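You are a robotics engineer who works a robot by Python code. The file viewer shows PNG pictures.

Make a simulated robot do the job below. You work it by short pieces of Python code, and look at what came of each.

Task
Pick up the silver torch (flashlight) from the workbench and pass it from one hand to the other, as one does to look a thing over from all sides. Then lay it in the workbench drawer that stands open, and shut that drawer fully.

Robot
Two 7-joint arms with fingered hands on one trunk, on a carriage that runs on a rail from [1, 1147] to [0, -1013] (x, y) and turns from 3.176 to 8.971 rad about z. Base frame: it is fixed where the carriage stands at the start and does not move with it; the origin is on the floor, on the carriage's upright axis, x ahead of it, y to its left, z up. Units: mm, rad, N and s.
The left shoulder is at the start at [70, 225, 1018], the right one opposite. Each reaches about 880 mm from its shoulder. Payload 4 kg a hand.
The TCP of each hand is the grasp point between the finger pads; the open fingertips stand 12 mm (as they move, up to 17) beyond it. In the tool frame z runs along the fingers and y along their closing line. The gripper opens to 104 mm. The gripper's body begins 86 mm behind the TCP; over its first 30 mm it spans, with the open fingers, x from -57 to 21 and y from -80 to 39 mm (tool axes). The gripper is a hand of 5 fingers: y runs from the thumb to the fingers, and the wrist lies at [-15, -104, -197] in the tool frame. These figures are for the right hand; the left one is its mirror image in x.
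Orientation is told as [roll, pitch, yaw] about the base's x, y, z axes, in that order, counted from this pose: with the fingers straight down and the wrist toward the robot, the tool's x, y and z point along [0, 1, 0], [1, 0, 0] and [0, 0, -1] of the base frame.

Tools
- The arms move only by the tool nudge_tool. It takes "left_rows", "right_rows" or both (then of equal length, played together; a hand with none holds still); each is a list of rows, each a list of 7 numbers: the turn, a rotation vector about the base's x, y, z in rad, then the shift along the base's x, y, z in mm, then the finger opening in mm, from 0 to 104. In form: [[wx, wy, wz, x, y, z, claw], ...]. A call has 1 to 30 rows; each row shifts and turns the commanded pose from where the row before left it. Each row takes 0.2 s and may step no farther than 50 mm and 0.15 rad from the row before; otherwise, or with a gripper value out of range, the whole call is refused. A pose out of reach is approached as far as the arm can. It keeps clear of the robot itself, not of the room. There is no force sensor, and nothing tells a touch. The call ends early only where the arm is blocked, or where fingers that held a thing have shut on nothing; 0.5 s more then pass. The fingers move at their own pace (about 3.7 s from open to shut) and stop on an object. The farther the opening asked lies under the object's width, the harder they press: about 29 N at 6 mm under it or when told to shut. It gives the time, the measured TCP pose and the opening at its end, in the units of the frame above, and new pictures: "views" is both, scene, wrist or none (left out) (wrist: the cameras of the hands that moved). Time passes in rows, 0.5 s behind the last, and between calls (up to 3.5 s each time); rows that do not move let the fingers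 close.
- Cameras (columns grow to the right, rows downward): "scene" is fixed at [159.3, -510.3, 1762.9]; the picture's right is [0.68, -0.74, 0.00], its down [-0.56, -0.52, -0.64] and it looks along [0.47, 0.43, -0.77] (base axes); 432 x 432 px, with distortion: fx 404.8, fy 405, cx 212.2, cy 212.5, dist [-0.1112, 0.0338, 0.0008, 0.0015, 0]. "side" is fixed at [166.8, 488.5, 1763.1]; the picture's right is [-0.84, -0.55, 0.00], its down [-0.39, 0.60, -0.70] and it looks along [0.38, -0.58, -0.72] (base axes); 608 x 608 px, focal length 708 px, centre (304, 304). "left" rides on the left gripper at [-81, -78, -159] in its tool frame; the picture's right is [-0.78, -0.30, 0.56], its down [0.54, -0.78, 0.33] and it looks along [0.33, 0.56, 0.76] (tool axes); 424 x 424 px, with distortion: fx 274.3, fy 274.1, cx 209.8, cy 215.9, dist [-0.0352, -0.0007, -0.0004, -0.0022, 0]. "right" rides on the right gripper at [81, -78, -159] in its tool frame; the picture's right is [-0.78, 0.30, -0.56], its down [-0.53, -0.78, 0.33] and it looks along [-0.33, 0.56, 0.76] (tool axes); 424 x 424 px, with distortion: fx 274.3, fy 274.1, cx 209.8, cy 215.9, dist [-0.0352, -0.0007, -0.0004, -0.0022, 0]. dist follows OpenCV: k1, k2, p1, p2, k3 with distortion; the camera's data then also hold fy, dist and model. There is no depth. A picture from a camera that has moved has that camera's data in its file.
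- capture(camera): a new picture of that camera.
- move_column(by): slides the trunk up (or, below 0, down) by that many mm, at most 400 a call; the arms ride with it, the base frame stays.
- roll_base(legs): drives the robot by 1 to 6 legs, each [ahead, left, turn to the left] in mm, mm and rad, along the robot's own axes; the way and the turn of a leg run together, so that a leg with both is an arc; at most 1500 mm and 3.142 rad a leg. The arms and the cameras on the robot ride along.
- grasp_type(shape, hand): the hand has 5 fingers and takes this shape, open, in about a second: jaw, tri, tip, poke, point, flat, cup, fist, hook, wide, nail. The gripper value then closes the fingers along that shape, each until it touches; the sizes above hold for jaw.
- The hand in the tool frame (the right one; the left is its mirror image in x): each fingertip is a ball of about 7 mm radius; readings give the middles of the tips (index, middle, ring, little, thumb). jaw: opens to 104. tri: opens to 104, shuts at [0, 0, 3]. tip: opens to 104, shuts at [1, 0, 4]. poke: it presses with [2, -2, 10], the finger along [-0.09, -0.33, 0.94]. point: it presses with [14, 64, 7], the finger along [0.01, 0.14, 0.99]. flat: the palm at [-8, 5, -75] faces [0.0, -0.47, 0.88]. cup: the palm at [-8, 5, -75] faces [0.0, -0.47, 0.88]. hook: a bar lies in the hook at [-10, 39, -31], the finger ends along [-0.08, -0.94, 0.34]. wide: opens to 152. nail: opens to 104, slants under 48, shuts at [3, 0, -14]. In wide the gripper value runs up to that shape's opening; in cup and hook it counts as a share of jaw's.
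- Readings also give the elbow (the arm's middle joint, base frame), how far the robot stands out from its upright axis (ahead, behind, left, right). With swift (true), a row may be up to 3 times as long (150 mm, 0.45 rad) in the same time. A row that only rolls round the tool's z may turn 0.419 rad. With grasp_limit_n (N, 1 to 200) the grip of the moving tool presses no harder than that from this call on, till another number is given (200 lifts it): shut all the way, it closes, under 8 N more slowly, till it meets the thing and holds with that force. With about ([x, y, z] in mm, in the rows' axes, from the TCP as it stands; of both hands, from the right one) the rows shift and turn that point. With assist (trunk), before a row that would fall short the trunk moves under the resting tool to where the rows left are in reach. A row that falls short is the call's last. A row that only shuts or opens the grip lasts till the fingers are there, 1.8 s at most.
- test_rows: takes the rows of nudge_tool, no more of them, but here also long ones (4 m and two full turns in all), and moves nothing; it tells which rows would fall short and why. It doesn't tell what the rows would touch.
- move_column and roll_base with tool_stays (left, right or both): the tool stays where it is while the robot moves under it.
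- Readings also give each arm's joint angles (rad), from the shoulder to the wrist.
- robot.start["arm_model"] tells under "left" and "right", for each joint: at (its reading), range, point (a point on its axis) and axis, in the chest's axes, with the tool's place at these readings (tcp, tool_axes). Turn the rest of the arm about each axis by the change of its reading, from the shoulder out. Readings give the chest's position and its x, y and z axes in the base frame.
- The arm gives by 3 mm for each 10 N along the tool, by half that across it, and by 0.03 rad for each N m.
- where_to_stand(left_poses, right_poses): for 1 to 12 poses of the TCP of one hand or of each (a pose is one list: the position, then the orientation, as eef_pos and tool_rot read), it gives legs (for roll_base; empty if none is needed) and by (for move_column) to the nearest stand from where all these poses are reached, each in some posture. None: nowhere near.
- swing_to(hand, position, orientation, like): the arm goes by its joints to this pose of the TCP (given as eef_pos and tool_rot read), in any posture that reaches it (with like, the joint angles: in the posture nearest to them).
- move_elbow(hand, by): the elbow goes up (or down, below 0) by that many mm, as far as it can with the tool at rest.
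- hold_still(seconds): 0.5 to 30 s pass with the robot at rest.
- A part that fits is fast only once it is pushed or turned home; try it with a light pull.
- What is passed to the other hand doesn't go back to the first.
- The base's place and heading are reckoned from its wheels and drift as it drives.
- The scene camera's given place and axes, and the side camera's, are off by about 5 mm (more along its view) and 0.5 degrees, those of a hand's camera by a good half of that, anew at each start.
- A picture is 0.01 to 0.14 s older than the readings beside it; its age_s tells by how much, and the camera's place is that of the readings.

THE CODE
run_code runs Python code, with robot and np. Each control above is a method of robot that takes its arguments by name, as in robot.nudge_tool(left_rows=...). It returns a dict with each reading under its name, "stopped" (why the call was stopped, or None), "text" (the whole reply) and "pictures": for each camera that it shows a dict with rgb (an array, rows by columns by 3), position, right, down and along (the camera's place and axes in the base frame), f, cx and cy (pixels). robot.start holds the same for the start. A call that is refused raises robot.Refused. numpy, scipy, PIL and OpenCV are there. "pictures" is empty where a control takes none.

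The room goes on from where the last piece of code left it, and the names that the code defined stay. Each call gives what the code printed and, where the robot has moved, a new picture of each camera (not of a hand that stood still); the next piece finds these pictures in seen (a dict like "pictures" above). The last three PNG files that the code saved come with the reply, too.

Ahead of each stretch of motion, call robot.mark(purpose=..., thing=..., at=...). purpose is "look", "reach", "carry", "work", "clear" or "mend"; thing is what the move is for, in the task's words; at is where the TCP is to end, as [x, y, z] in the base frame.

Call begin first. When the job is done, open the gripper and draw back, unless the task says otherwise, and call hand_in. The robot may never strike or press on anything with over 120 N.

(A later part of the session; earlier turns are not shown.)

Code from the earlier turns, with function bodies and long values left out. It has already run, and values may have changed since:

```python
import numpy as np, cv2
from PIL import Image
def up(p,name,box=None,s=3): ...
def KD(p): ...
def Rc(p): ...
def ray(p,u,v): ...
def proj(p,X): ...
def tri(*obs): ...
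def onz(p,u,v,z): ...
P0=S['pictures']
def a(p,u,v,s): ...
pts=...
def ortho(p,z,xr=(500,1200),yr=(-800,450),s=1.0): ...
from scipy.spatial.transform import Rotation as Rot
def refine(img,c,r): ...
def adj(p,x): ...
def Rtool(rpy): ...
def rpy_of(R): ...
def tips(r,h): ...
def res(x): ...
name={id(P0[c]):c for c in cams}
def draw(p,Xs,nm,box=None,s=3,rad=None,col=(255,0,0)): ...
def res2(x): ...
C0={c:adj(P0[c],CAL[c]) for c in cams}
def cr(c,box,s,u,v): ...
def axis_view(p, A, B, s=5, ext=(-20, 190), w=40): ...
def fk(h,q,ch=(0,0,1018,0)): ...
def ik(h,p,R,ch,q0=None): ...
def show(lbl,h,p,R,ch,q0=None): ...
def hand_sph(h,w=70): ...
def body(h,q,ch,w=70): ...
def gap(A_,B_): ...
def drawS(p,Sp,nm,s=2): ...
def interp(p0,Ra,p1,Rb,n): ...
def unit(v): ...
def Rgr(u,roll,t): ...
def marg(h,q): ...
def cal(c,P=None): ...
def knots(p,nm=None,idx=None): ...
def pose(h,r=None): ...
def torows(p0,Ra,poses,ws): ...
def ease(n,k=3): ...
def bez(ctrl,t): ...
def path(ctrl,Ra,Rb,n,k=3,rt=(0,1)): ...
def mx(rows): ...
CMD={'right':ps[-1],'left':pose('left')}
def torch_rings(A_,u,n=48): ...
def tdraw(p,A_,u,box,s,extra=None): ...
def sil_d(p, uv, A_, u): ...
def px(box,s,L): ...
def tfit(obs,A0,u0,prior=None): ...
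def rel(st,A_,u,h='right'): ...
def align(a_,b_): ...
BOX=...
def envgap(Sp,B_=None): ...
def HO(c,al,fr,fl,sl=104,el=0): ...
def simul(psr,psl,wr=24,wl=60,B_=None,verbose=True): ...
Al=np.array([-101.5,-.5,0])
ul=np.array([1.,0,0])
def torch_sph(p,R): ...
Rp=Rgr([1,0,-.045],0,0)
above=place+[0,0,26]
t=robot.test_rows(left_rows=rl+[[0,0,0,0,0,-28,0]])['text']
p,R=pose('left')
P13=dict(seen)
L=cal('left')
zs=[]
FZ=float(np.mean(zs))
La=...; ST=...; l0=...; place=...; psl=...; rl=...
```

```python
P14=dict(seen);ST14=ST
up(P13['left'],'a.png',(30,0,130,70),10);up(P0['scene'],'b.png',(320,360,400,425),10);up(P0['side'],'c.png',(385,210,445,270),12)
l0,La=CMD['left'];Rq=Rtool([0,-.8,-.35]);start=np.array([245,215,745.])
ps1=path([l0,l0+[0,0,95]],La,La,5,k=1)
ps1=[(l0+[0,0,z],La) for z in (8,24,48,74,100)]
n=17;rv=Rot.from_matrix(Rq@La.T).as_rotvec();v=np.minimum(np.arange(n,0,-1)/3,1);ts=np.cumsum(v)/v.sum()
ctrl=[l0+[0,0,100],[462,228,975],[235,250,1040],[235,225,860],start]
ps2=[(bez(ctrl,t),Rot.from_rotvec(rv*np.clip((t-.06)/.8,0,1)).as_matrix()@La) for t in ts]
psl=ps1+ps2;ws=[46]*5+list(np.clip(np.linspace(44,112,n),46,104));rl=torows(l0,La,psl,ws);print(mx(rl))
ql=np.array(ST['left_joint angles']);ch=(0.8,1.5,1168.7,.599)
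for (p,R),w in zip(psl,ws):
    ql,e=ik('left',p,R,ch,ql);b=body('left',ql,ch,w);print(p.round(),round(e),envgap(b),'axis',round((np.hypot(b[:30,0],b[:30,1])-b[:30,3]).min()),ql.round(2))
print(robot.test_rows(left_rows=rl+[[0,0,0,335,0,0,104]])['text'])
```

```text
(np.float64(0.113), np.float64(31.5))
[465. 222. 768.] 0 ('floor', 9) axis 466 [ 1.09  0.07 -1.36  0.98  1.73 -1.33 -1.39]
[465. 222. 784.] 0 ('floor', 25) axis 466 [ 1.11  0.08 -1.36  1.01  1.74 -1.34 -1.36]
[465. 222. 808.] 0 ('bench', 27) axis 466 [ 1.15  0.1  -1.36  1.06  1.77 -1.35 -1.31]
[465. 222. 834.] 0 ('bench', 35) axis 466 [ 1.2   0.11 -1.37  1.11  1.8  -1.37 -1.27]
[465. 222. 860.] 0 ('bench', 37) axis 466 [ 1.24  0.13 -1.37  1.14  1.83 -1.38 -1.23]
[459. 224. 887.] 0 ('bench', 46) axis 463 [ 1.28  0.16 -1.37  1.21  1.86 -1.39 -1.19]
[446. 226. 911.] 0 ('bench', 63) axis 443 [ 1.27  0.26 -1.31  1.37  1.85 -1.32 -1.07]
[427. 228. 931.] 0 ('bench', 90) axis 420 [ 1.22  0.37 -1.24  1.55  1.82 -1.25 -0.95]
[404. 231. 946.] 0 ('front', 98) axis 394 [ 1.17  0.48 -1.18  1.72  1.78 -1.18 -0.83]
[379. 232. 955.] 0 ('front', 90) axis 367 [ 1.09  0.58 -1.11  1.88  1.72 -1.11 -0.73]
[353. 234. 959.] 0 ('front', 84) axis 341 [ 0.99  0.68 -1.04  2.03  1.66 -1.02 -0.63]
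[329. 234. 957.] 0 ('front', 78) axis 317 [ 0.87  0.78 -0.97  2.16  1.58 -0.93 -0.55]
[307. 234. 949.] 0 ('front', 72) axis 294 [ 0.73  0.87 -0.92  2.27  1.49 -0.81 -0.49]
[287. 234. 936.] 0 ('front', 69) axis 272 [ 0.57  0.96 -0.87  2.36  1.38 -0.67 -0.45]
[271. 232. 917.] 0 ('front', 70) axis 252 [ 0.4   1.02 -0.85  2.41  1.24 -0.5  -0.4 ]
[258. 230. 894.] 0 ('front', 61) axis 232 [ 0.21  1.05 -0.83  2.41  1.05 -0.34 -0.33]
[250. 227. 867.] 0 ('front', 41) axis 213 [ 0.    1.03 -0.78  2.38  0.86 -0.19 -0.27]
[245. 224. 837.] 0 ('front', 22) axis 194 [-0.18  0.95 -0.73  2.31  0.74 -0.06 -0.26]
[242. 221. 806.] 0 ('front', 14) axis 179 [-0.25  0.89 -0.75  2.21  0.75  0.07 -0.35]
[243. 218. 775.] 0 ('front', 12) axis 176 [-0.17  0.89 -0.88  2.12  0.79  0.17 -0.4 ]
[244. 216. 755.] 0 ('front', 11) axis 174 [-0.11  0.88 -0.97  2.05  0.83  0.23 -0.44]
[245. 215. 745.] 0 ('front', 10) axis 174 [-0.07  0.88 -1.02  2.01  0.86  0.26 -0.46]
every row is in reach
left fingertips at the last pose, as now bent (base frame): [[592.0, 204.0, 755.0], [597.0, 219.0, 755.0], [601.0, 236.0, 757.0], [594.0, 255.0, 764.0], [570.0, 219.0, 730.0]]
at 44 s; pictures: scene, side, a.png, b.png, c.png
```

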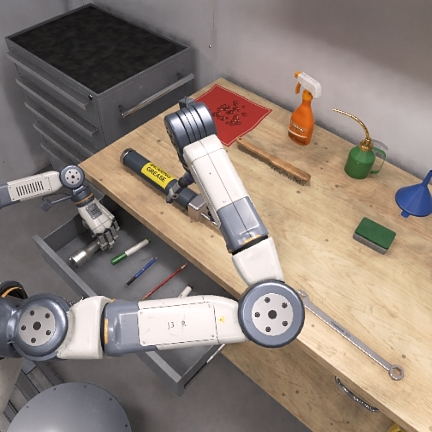

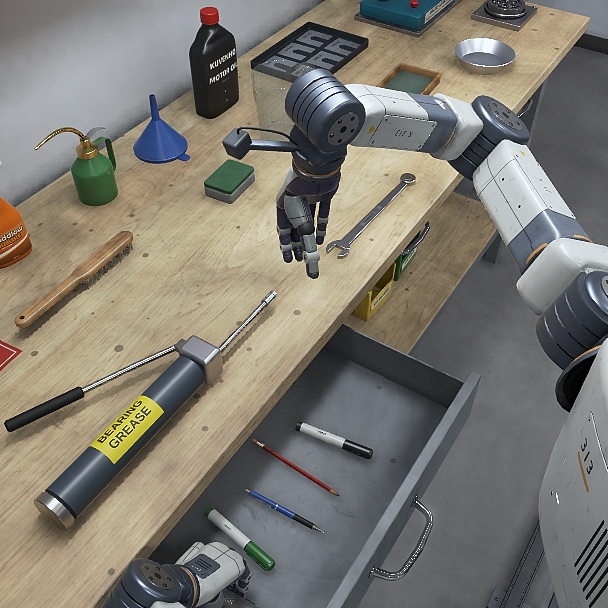

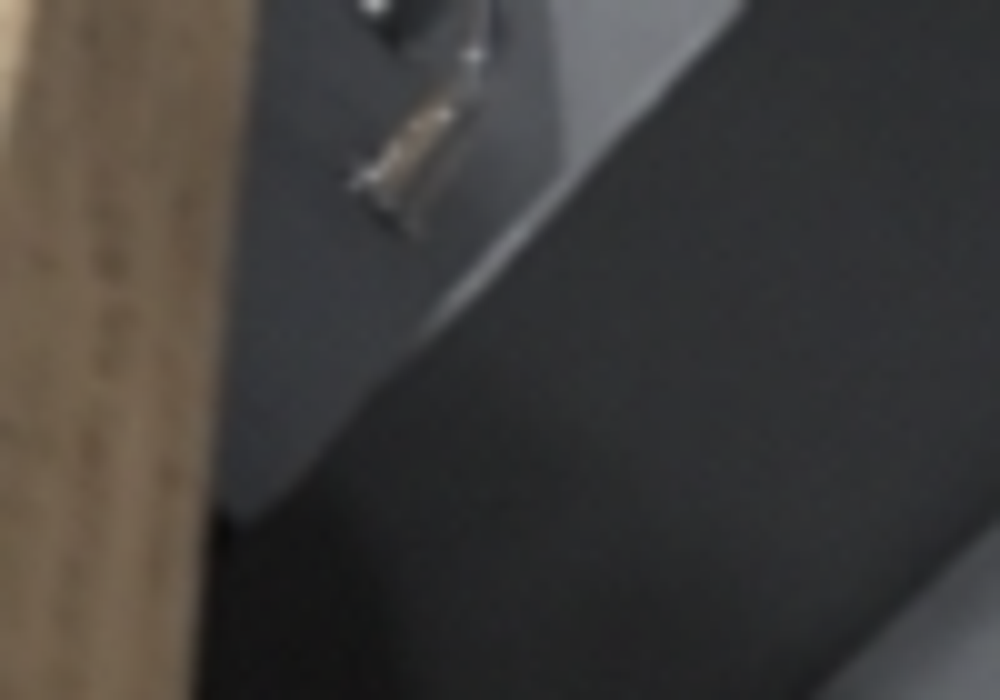

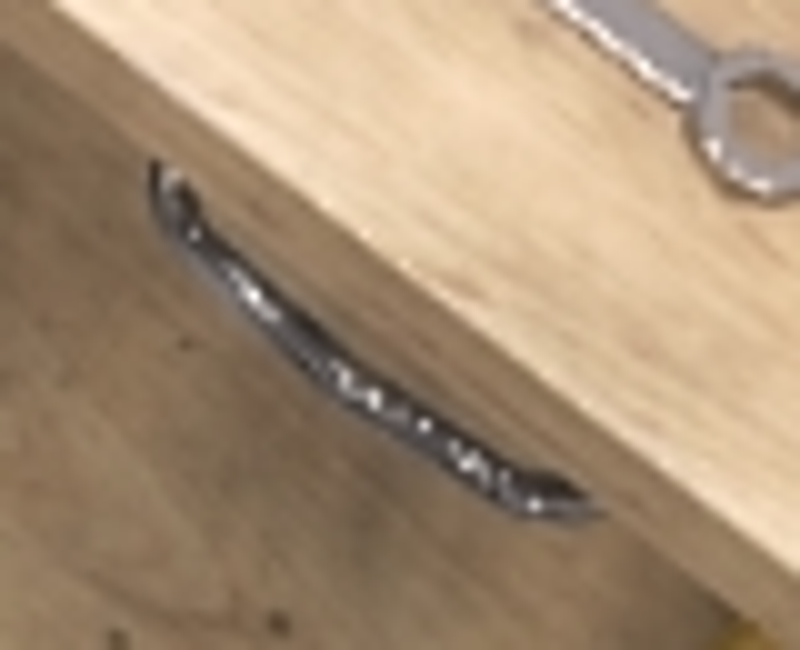

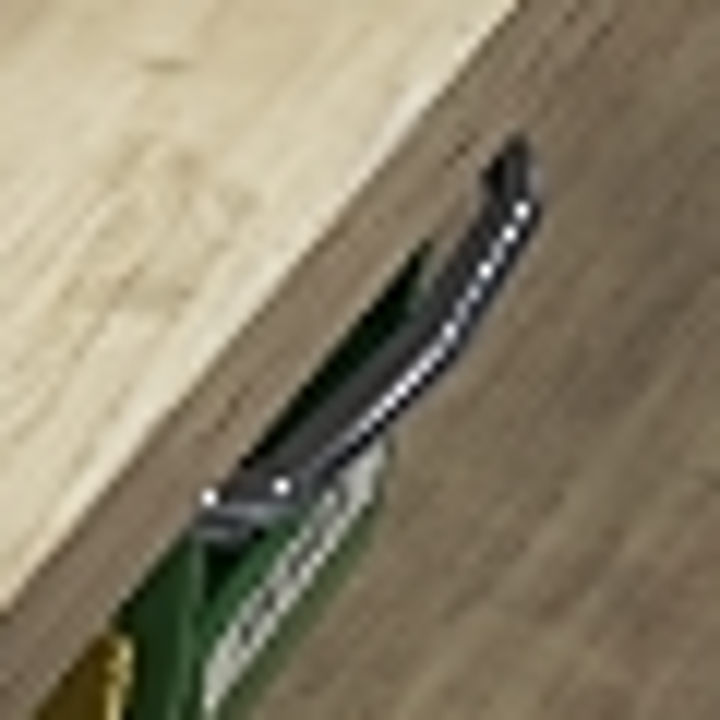

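```python
start=np.array([236,222,745.]);ctrl=[l0+[0,0,100],[462,228,965],[225,260,1020],[215,240,850],start]
ps2=[(bez(ctrl,t),Rot.from_rotvec(rv*np.clip((t-.06)/.8,0,1)).as_matrix()@La) for t in ts]
psl=ps1+ps2;rl=torows(l0,La,psl,ws);print(mx(rl))
ql=np.array(ST['left_joint angles']);gs=[]
for (p,R),w in zip(psl,ws):
    ql,e=ik('left',p,R,ch,ql);gs.append(envgap(body('left',ql,ch,w))[1])
t=robot.test_rows(left_rows=rl+[[0,0,0,335,0,0,104]])['text'];print(gs,t)
if t.startswith('every') and min(gs[1:])>15:
    robot.mark(purpose='clear',thing='silver torch',at=start.tolist())
    ST=robot.nudge_tool(left_rows=[[0,0,0,0,0,0,32],[0,0,0,0,0,0,46]],views='wrist');print(ST['stopped'],ST['left_grip_width'],ST['left_eef_pos'])
    up(ST['pictures']['left'],'a.png',None,2)
    if ST['left_grip_width']>41:
        ST=robot.nudge_tool(left_rows=rl);CMD['left']=psl[-1];print(ST['stopped'],ST['text'])
```

```text
(np.float64(0.113), np.float64(29.3))
[9, 25, 27, 35, 37, 46, 62, 86, 90, 79, 72, 67, 65, 68, 69, 55, 40, 28, 27, 23, 20, 19] every row is in reach
left fingertips at the last pose, as now bent (base frame): [[583.0, 211.0, 755.0], [589.0, 227.0, 755.0], [592.0, 243.0, 757.0], [586.0, 262.0, 764.0], [561.0, 226.0, 730.0]]
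None 45.8 [463.5, 221.4, 760.4]
None time_s: 51.5
left_eef_pos: [235.9, 222.0, 741.6]
left_tool_rot: [0.0, -0.804, -0.355]
left_grip_width: 98.5
left_shape: jaw
left_fingertips: [[-6.2, 59.5, 3.4], [11.4, 58.8, 4.3], [27.8, 59.4, -0.4], [42.4, 54.6, -17.9], [0.3, -60.0, 0.4]]
left_joint angles: [-0.157, 0.876, -0.922, 2.004, 0.578, 0.264, -0.197]
left_elbow: [-229.0, 419.6, 938.4]
right_eef_pos: [550.0, -97.8, 1118.5]
right_tool_rot: [0.065, 0.493, -0.66]
right_grip_width: 78.9
right_shape: jaw
right_fingertips: [[6.4, 47.0, 4.2], [-10.3, 46.8, 4.0], [-27.5, 47.8, 0.4], [-42.2, 46.5, -13.5], [0.4, -48.5, 3.3]]
right_joint angles: [1.937, 1.421, -1.405, 2.002, -1.459, 2.016, -1.272]
right_elbow: [427.8, -387.0, 1195.3]
left joints allow a turn about the tool's z of: [1.92, -1.047]
trunk travel left (down, up): [-663.0, 277.0]
robot x, y, heading: [-1.8, -1.1, 0.592]
stands out: [875.0, 799.0, 1200.0, 1089.0]
chest position: [0.5, -0.4, 1167.7]
chest axes: [[0.8261, 0.5635, 0.0], [-0.5635, 0.8261, 0.0], [0.0, 0.0, 1.0]]
at 52 s; pictures: scene, left, side, a.png
```

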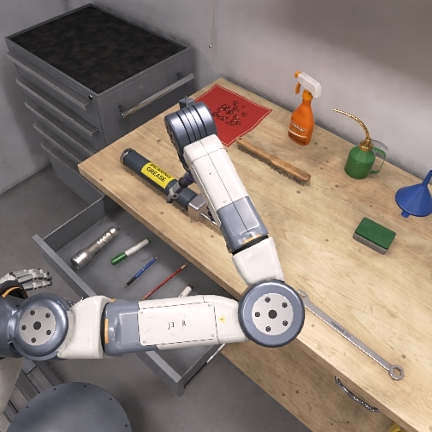

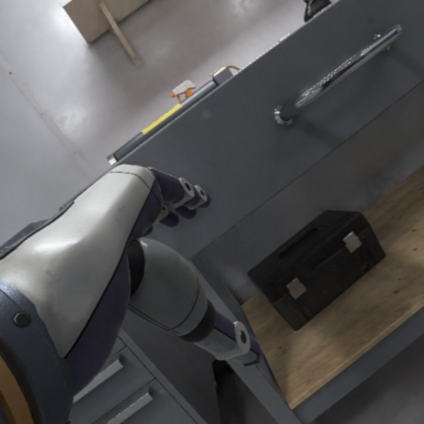

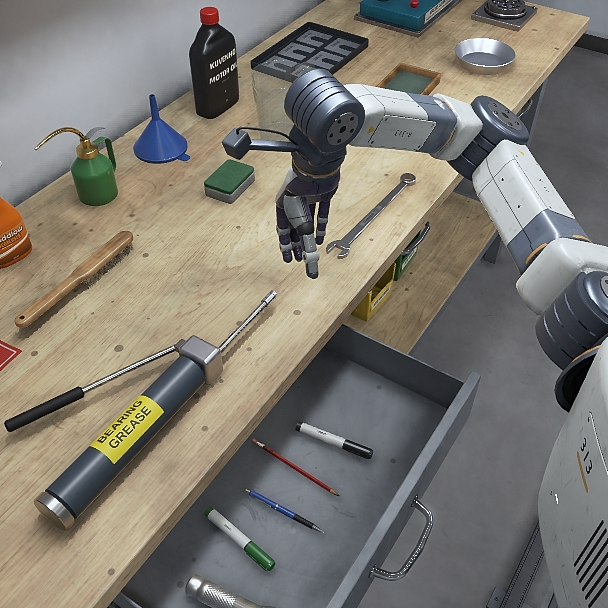

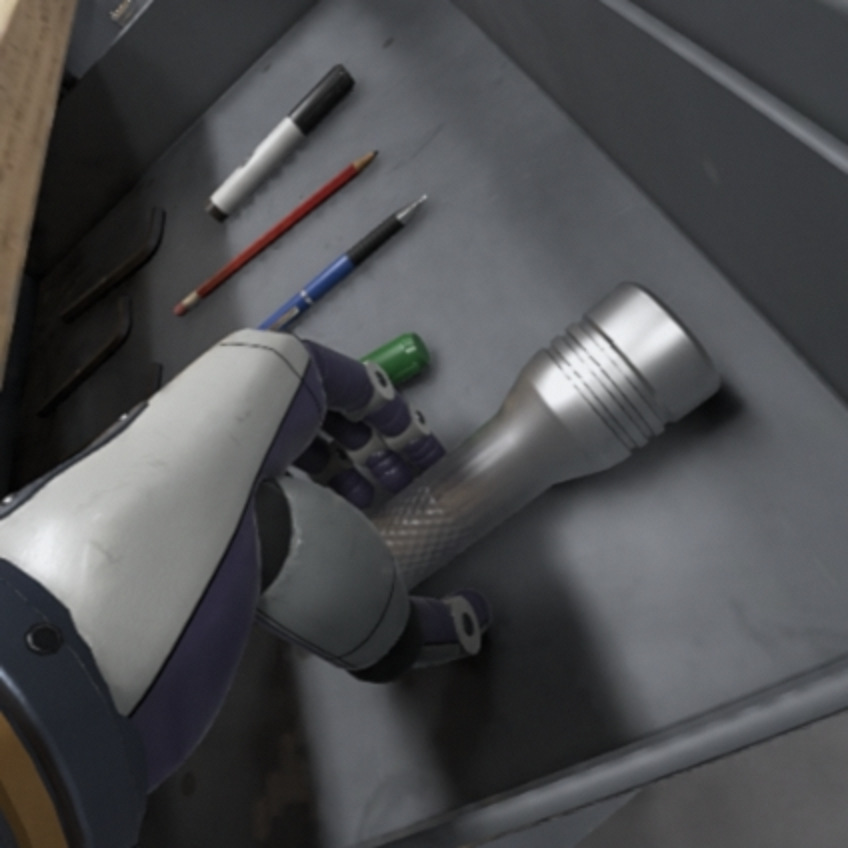

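```python
P15=dict(seen);ST15=ST
def onx(p,u,v,x):
    o,d=ray(p,u,v);return (o+d*(x-o[0])/d[0]).round(1)
print('bench underside',onx(*a(cal('left',P13),135,400,3),556),onx(*a(cal('left',P13),48,200,3),556))
L=cal('left');print('front bottom/top',onx(L,300,176,312),onx(L,200,101,312),'handle feet',onx(L,284,115,311),onx(L,383,40,311))
print('neighbour foot',onz(*cr(cal('left',P13),(30,0),10,385,205),795))
print('neighbour bar',tri(cr(C0['scene'],(320,360),10,350,385),cr(C0['side'],(385,210),12,435,345)))
tp=tips(ST,'left');print(tp.round());lead=tp[:,0].max()+7.5-ST['left_eef_pos'][0];print('lead',lead)
l0,La=CMD['left'];xe=611-lead;total=xe-l0[0]
v=np.array([7,7,5,6,9,13,17]+[21]*9+[18,14,10,7,5,4,3],float);v[7:16]+=(total-v.sum())/9
psl=[(l0+[d,0,0],La) for d in np.cumsum(v)];rl=torows(l0,La,psl,104);print(mx(rl),psl[-1][0])
ql=np.array(ST['left_joint angles'])
for p,R in psl: ql,e=ik('left',p,R,ch,ql)
g=envgap(body('left',ql,ch,104),{'bench':BOX['bench']});t=robot.test_rows(left_rows=rl)['text'];print(g,t)
if t.startswith('every') and g[1]>10:
    robot.mark(purpose='work',thing='workbench drawer',at=psl[-1][0].round().tolist())
    ST=robot.nudge_tool(left_rows=rl,views='wrist');CMD['left']=psl[-1];print(ST['stopped'],ST['text']);print(tips(ST,'left').round(1))
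    up(ST['pictures']['left'],'a.png',None,3)
```

```text
bench underside [556.   44.5 857.8] [556.  -37.6 894.3]
front bottom/top [312.  106.9 741. ] [312.  144.8 856.6] handle feet [311.   86.2 798.9] [311.  -41.8 799.6]
neighbour foot [ 613.  -529.3  795. ]
neighbour bar (array([ 572. , -587.6,  795.6]), [0.0, 0.0])
[[275. 201. 782.]
 [281. 217. 781.]
 [284. 234. 785.]
 [274. 253. 793.]
 [197. 237. 698.]]
lead 55.53670970085139
(np.float64(0.0), np.float64(21.6)) [555.4632903 222.        745.       ]
('bench', 30) every row is in reach
left fingertips at the last pose, as now bent (base frame): [[594.0, 202.0, 785.0], [600.0, 218.0, 785.0], [603.0, 235.0, 787.0], [593.0, 253.0, 796.0], [517.0, 237.0, 701.0]]
None time_s: 56.5
left_eef_pos: [553.8, 222.6, 745.4]
left_tool_rot: [0.003, -0.803, -0.355]
left_grip_width: 98.5
left_shape: jaw
left_fingertips: [[-6.2, 59.5, 3.4], [11.4, 58.8, 4.3], [27.5, 60.1, -0.1], [43.8, 54.1, -17.1], [0.3, -60.0, 0.4]]
left_joint angles: [0.665, 0.253, -1.272, 1.206, 0.656, 0.161, 0.08]
left_elbow: [65.6, 398.8, 911.0]
right_eef_pos: [550.4, -98.3, 1118.7]
right_tool_rot: [0.065, 0.493, -0.66]
right_grip_width: 78.9
right_shape: jaw
right_fingertips: [[6.4, 47.0, 4.2], [-10.3, 46.8, 4.0], [-27.5, 47.8, 0.4], [-42.2, 46.5, -13.5], [0.4, -48.5, 3.3]]
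right_joint angles: [1.937, 1.421, -1.405, 2.002, -1.459, 2.016, -1.272]
right_elbow: [428.6, -386.5, 1199.4]
left joints allow a turn about the tool's z of: [4.887, -0.524]
trunk travel left (down, up): [-663.0, 277.0]
robot x, y, heading: [-1.8, -1.1, 0.592]
stands out: [875.0, 799.0, 1200.0, 1089.0]
chest position: [0.1, 1.0, 1168.5]
chest axes: [[0.8261, 0.5635, -0.0001], [-0.5635, 0.8261, 0.0001], [0.0001, 0.0, 1.0]]
[[592.7 201.6 785.8]
 [598.9 218.  784.7]
 [602.4 233.9 788.8]
 [592.6 254.9 796.3]
 [515.1 237.3 702. ]]
at 57 s; pictures: scene, left, side, a.png
```

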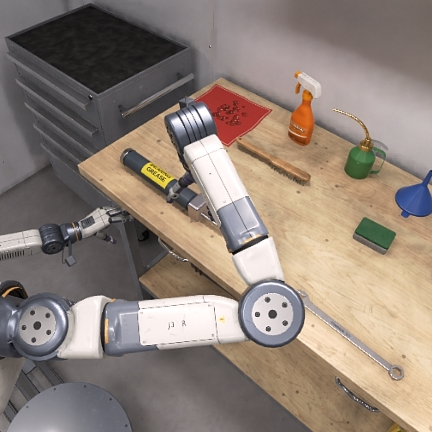

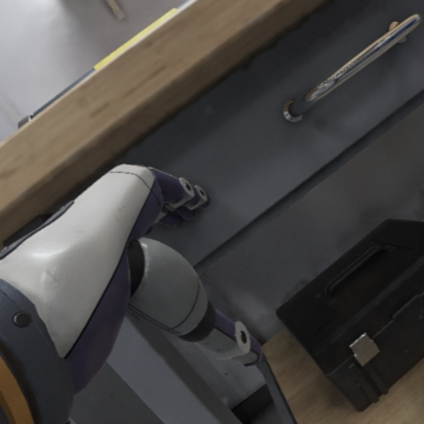

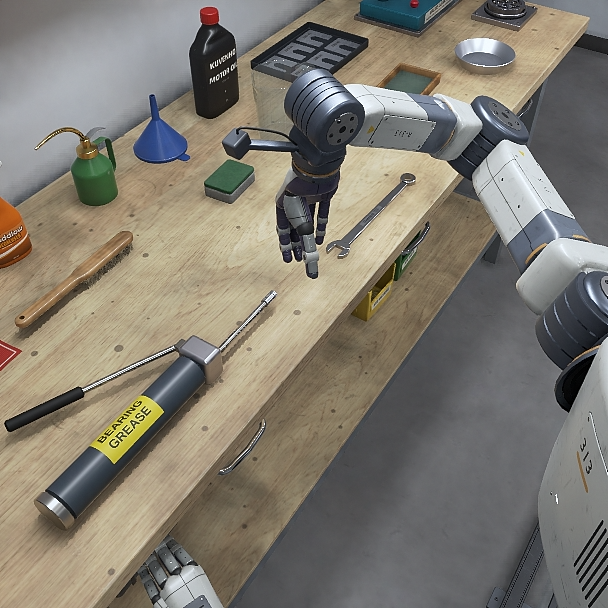

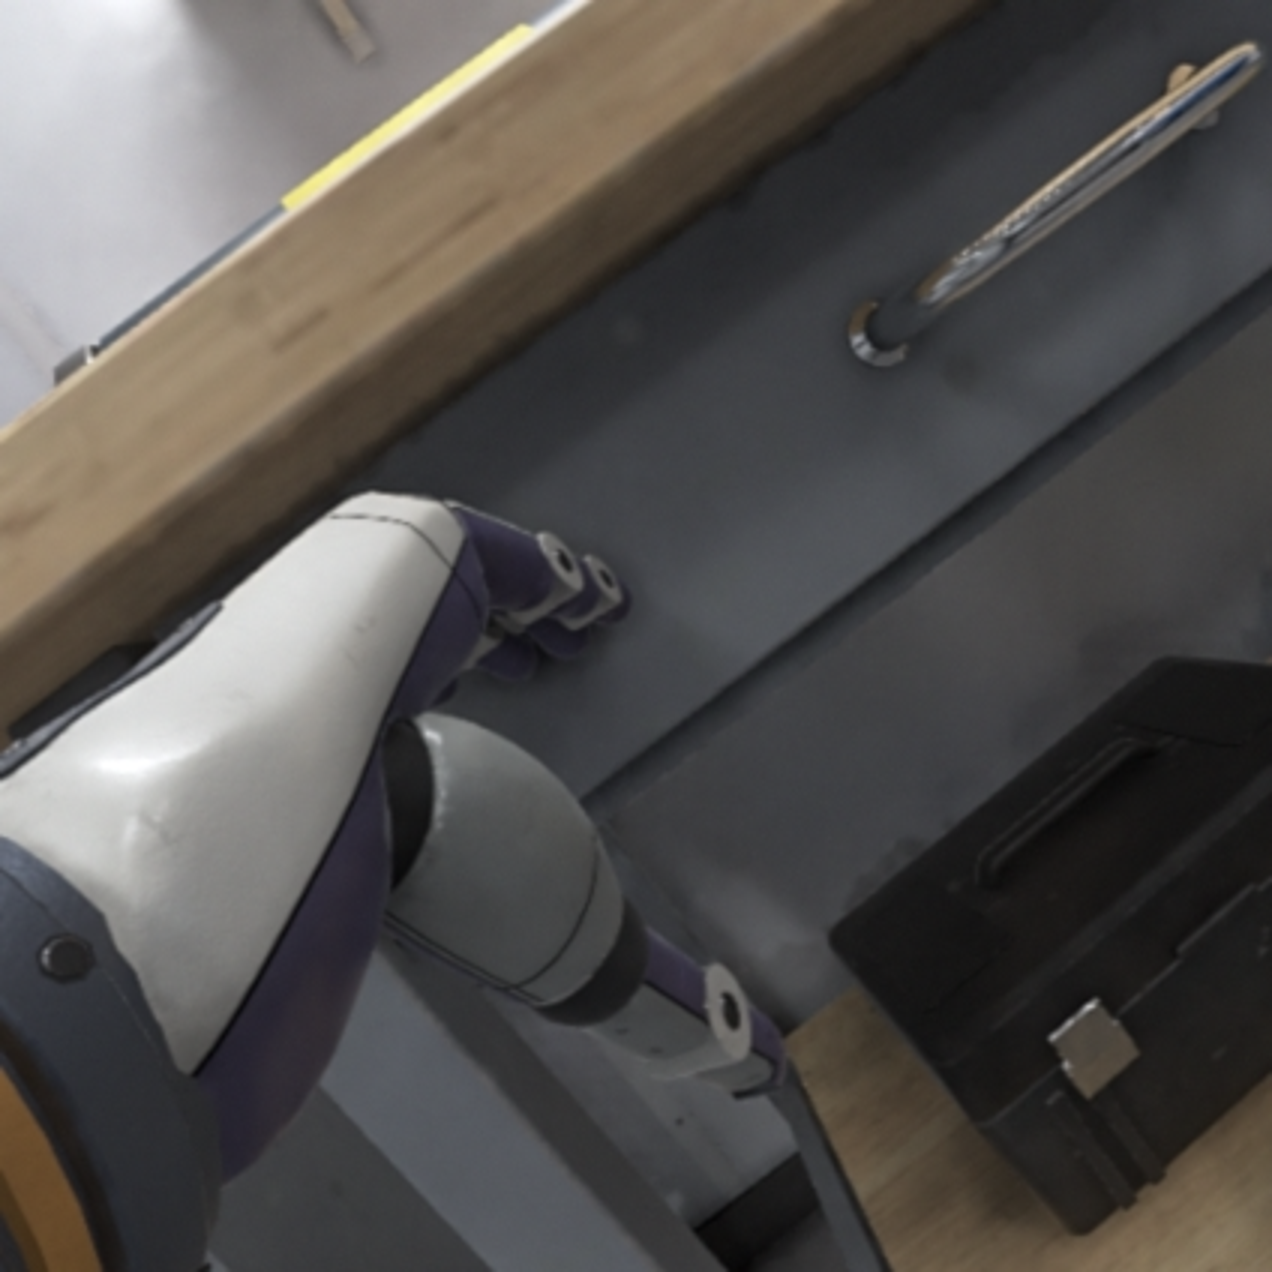

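```python
P16=dict(seen);ST16=ST
def handles(P,nm):
    rows_=[]
    for c in ('side','scene'):
        p=cal(c,P);ims=[ortho(p,796,(545,610),(y0-80,y0+80),4.) for y0 in (22,-588)]
        im=np.hstack(ims).copy()
        for xx in range(550,610,10):
            r_=int((610-xx)*4)
            for c0 in (0,310,630,950): cv2.line(im,(c0,r_),(c0+20,r_),(255,0,0),1)
            cv2.putText(im,str(xx),(22,r_+4),0,.4,(255,0,0),1)
        rows_.append(im)
    Image.fromarray(np.vstack(rows_)).save(nm)
handles(seen,'a.png')
L=cal('left')
for xx in (606,610,614): print(onx(*a(L,880,333,3),xx),onx(*a(L,1192,96,3),xx))
```

```text
[606.   86.2 798.9] [606.  -38.6 799.8]
[610.   84.3 798.9] [610.  -42.6 799.7]
[614.   82.3 798.9] [614.  -46.6 799.7]
at 57 s; pictures: a.png
```

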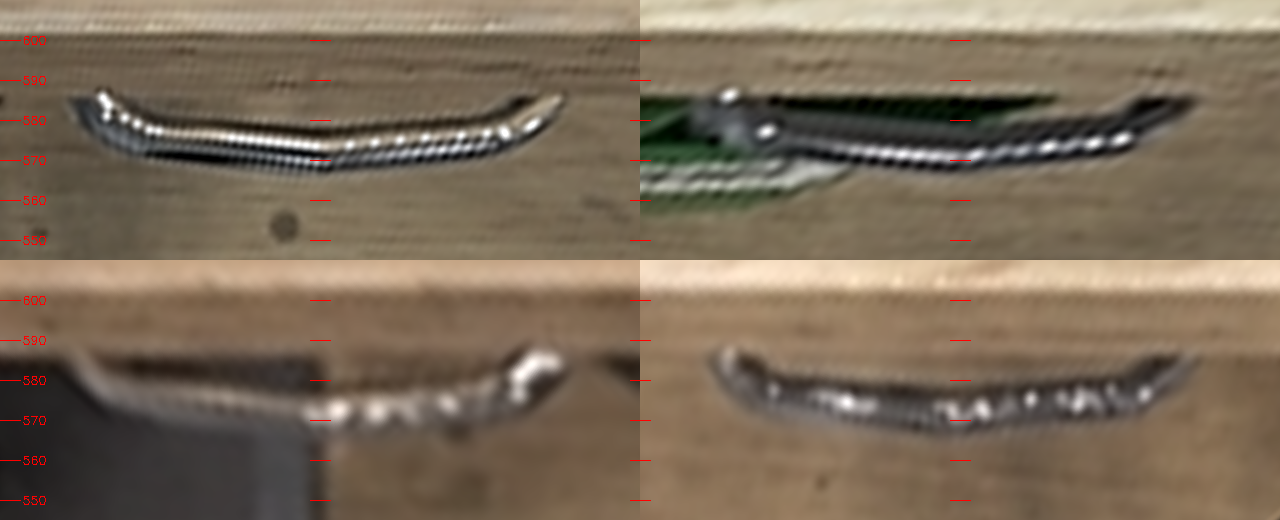

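```python
ST=robot.nudge_tool(left_rows=[[0,0,0,2,0,0,104]]*2);print(ST['stopped'],ST['left_eef_pos'],ST['left_tool_rot'],tips(ST,'left').round(1)[:,0])
l0=CMD['left'][0]+[4,0,0];La=CMD['left'][1];end=l0+[-150,10,35]
psl=path([l0,l0+[-90,0,0],end],La,La,7,k=3);rl=torows(l0,La,psl,104)
robot.mark(purpose='clear',thing='workbench drawer',at=end.round().tolist())
ST=robot.nudge_tool(left_rows=rl);print(ST['stopped'],ST['left_eef_pos'])
PF={c:robot.capture(camera=c)['pictures'][c] for c in ('scene','side')}
handles(PF,'a.png')
Image.fromarray(np.hstack([P0['scene']['rgb'],PF['scene']['rgb']]).astype(np.uint8)).resize((1728,864),Image.BICUBIC).save('b.png')
```

```text
None [555.0, 221.6, 744.8] [0.003, -0.812, -0.352] [593.6 599.8 600.9 592.3 516.6]
None [407.9, 232.6, 781.2]
at 59 s; pictures: scene, left, side, a.png, b.png
```

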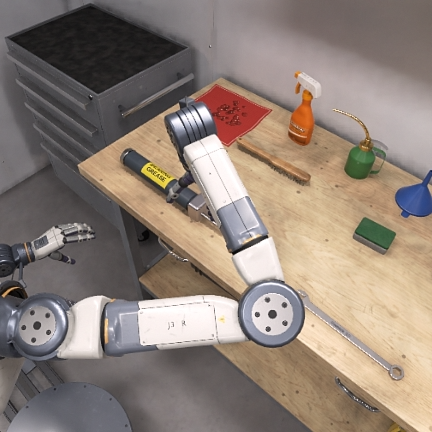

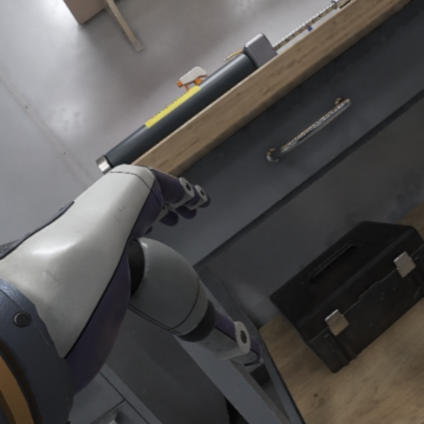

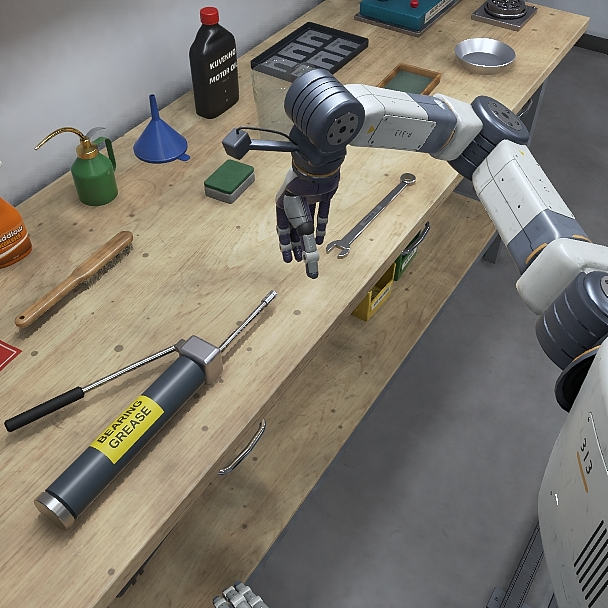

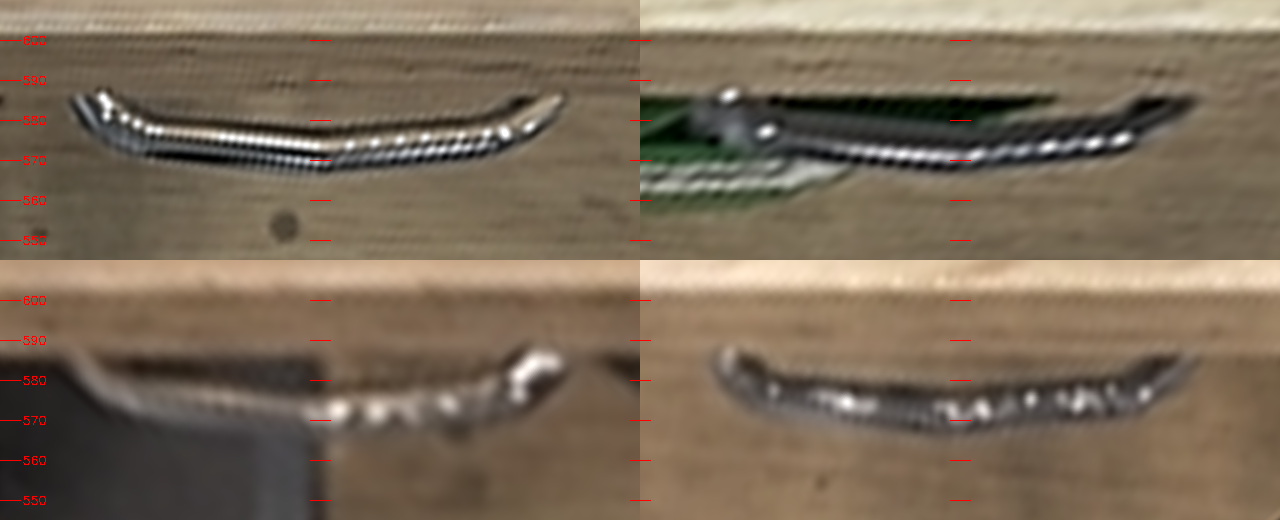

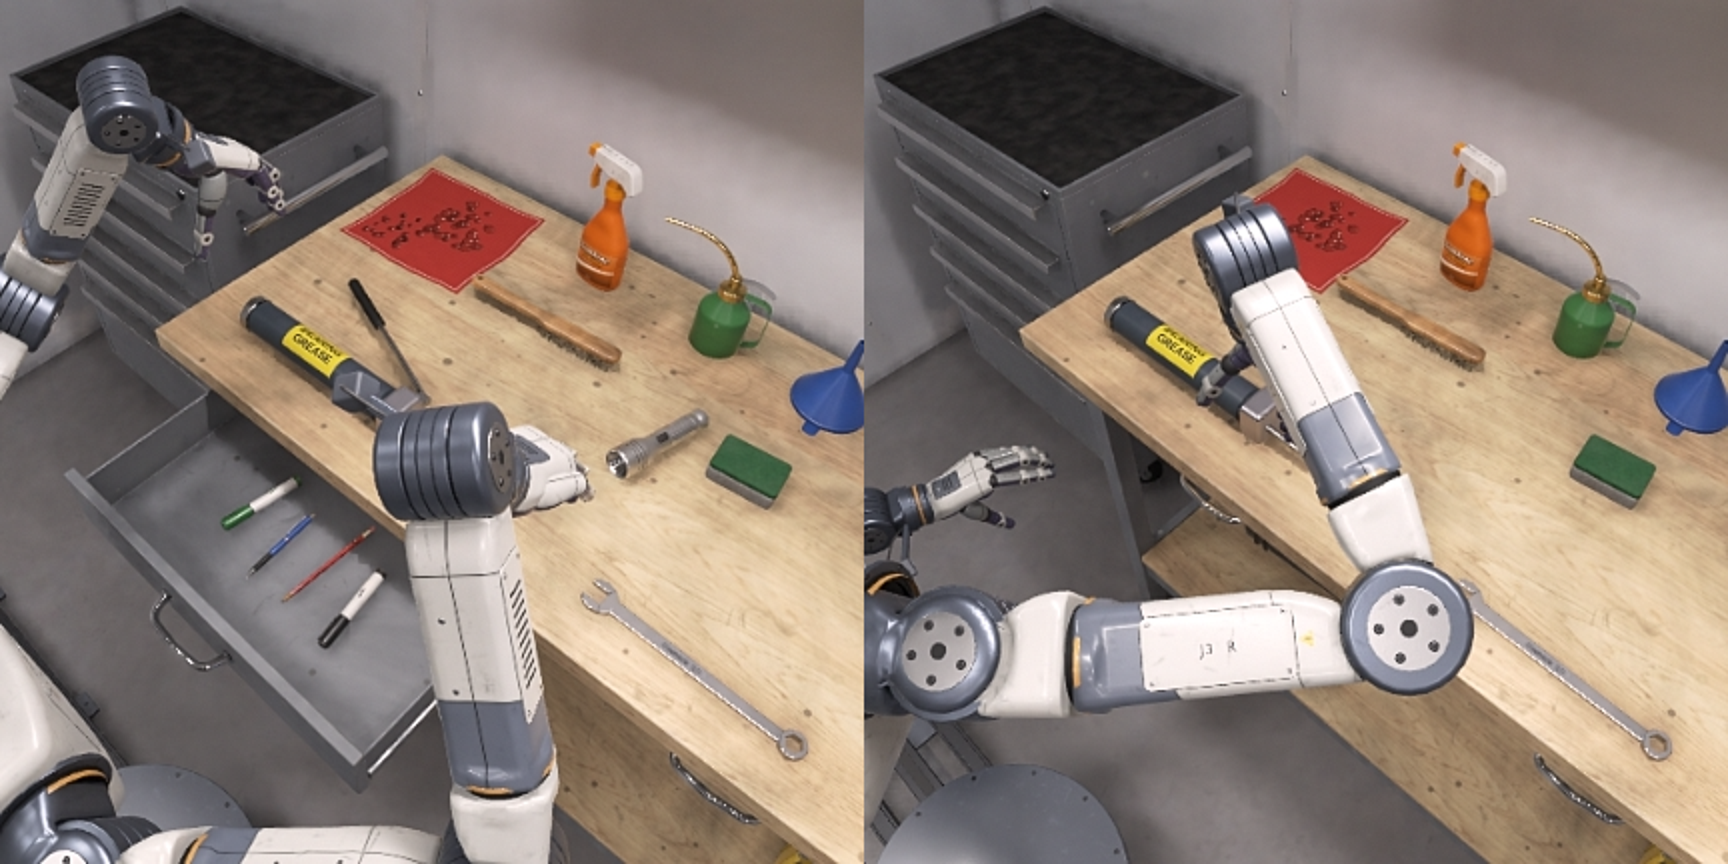

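Request:
hand_in()

```text
Handed in.
```

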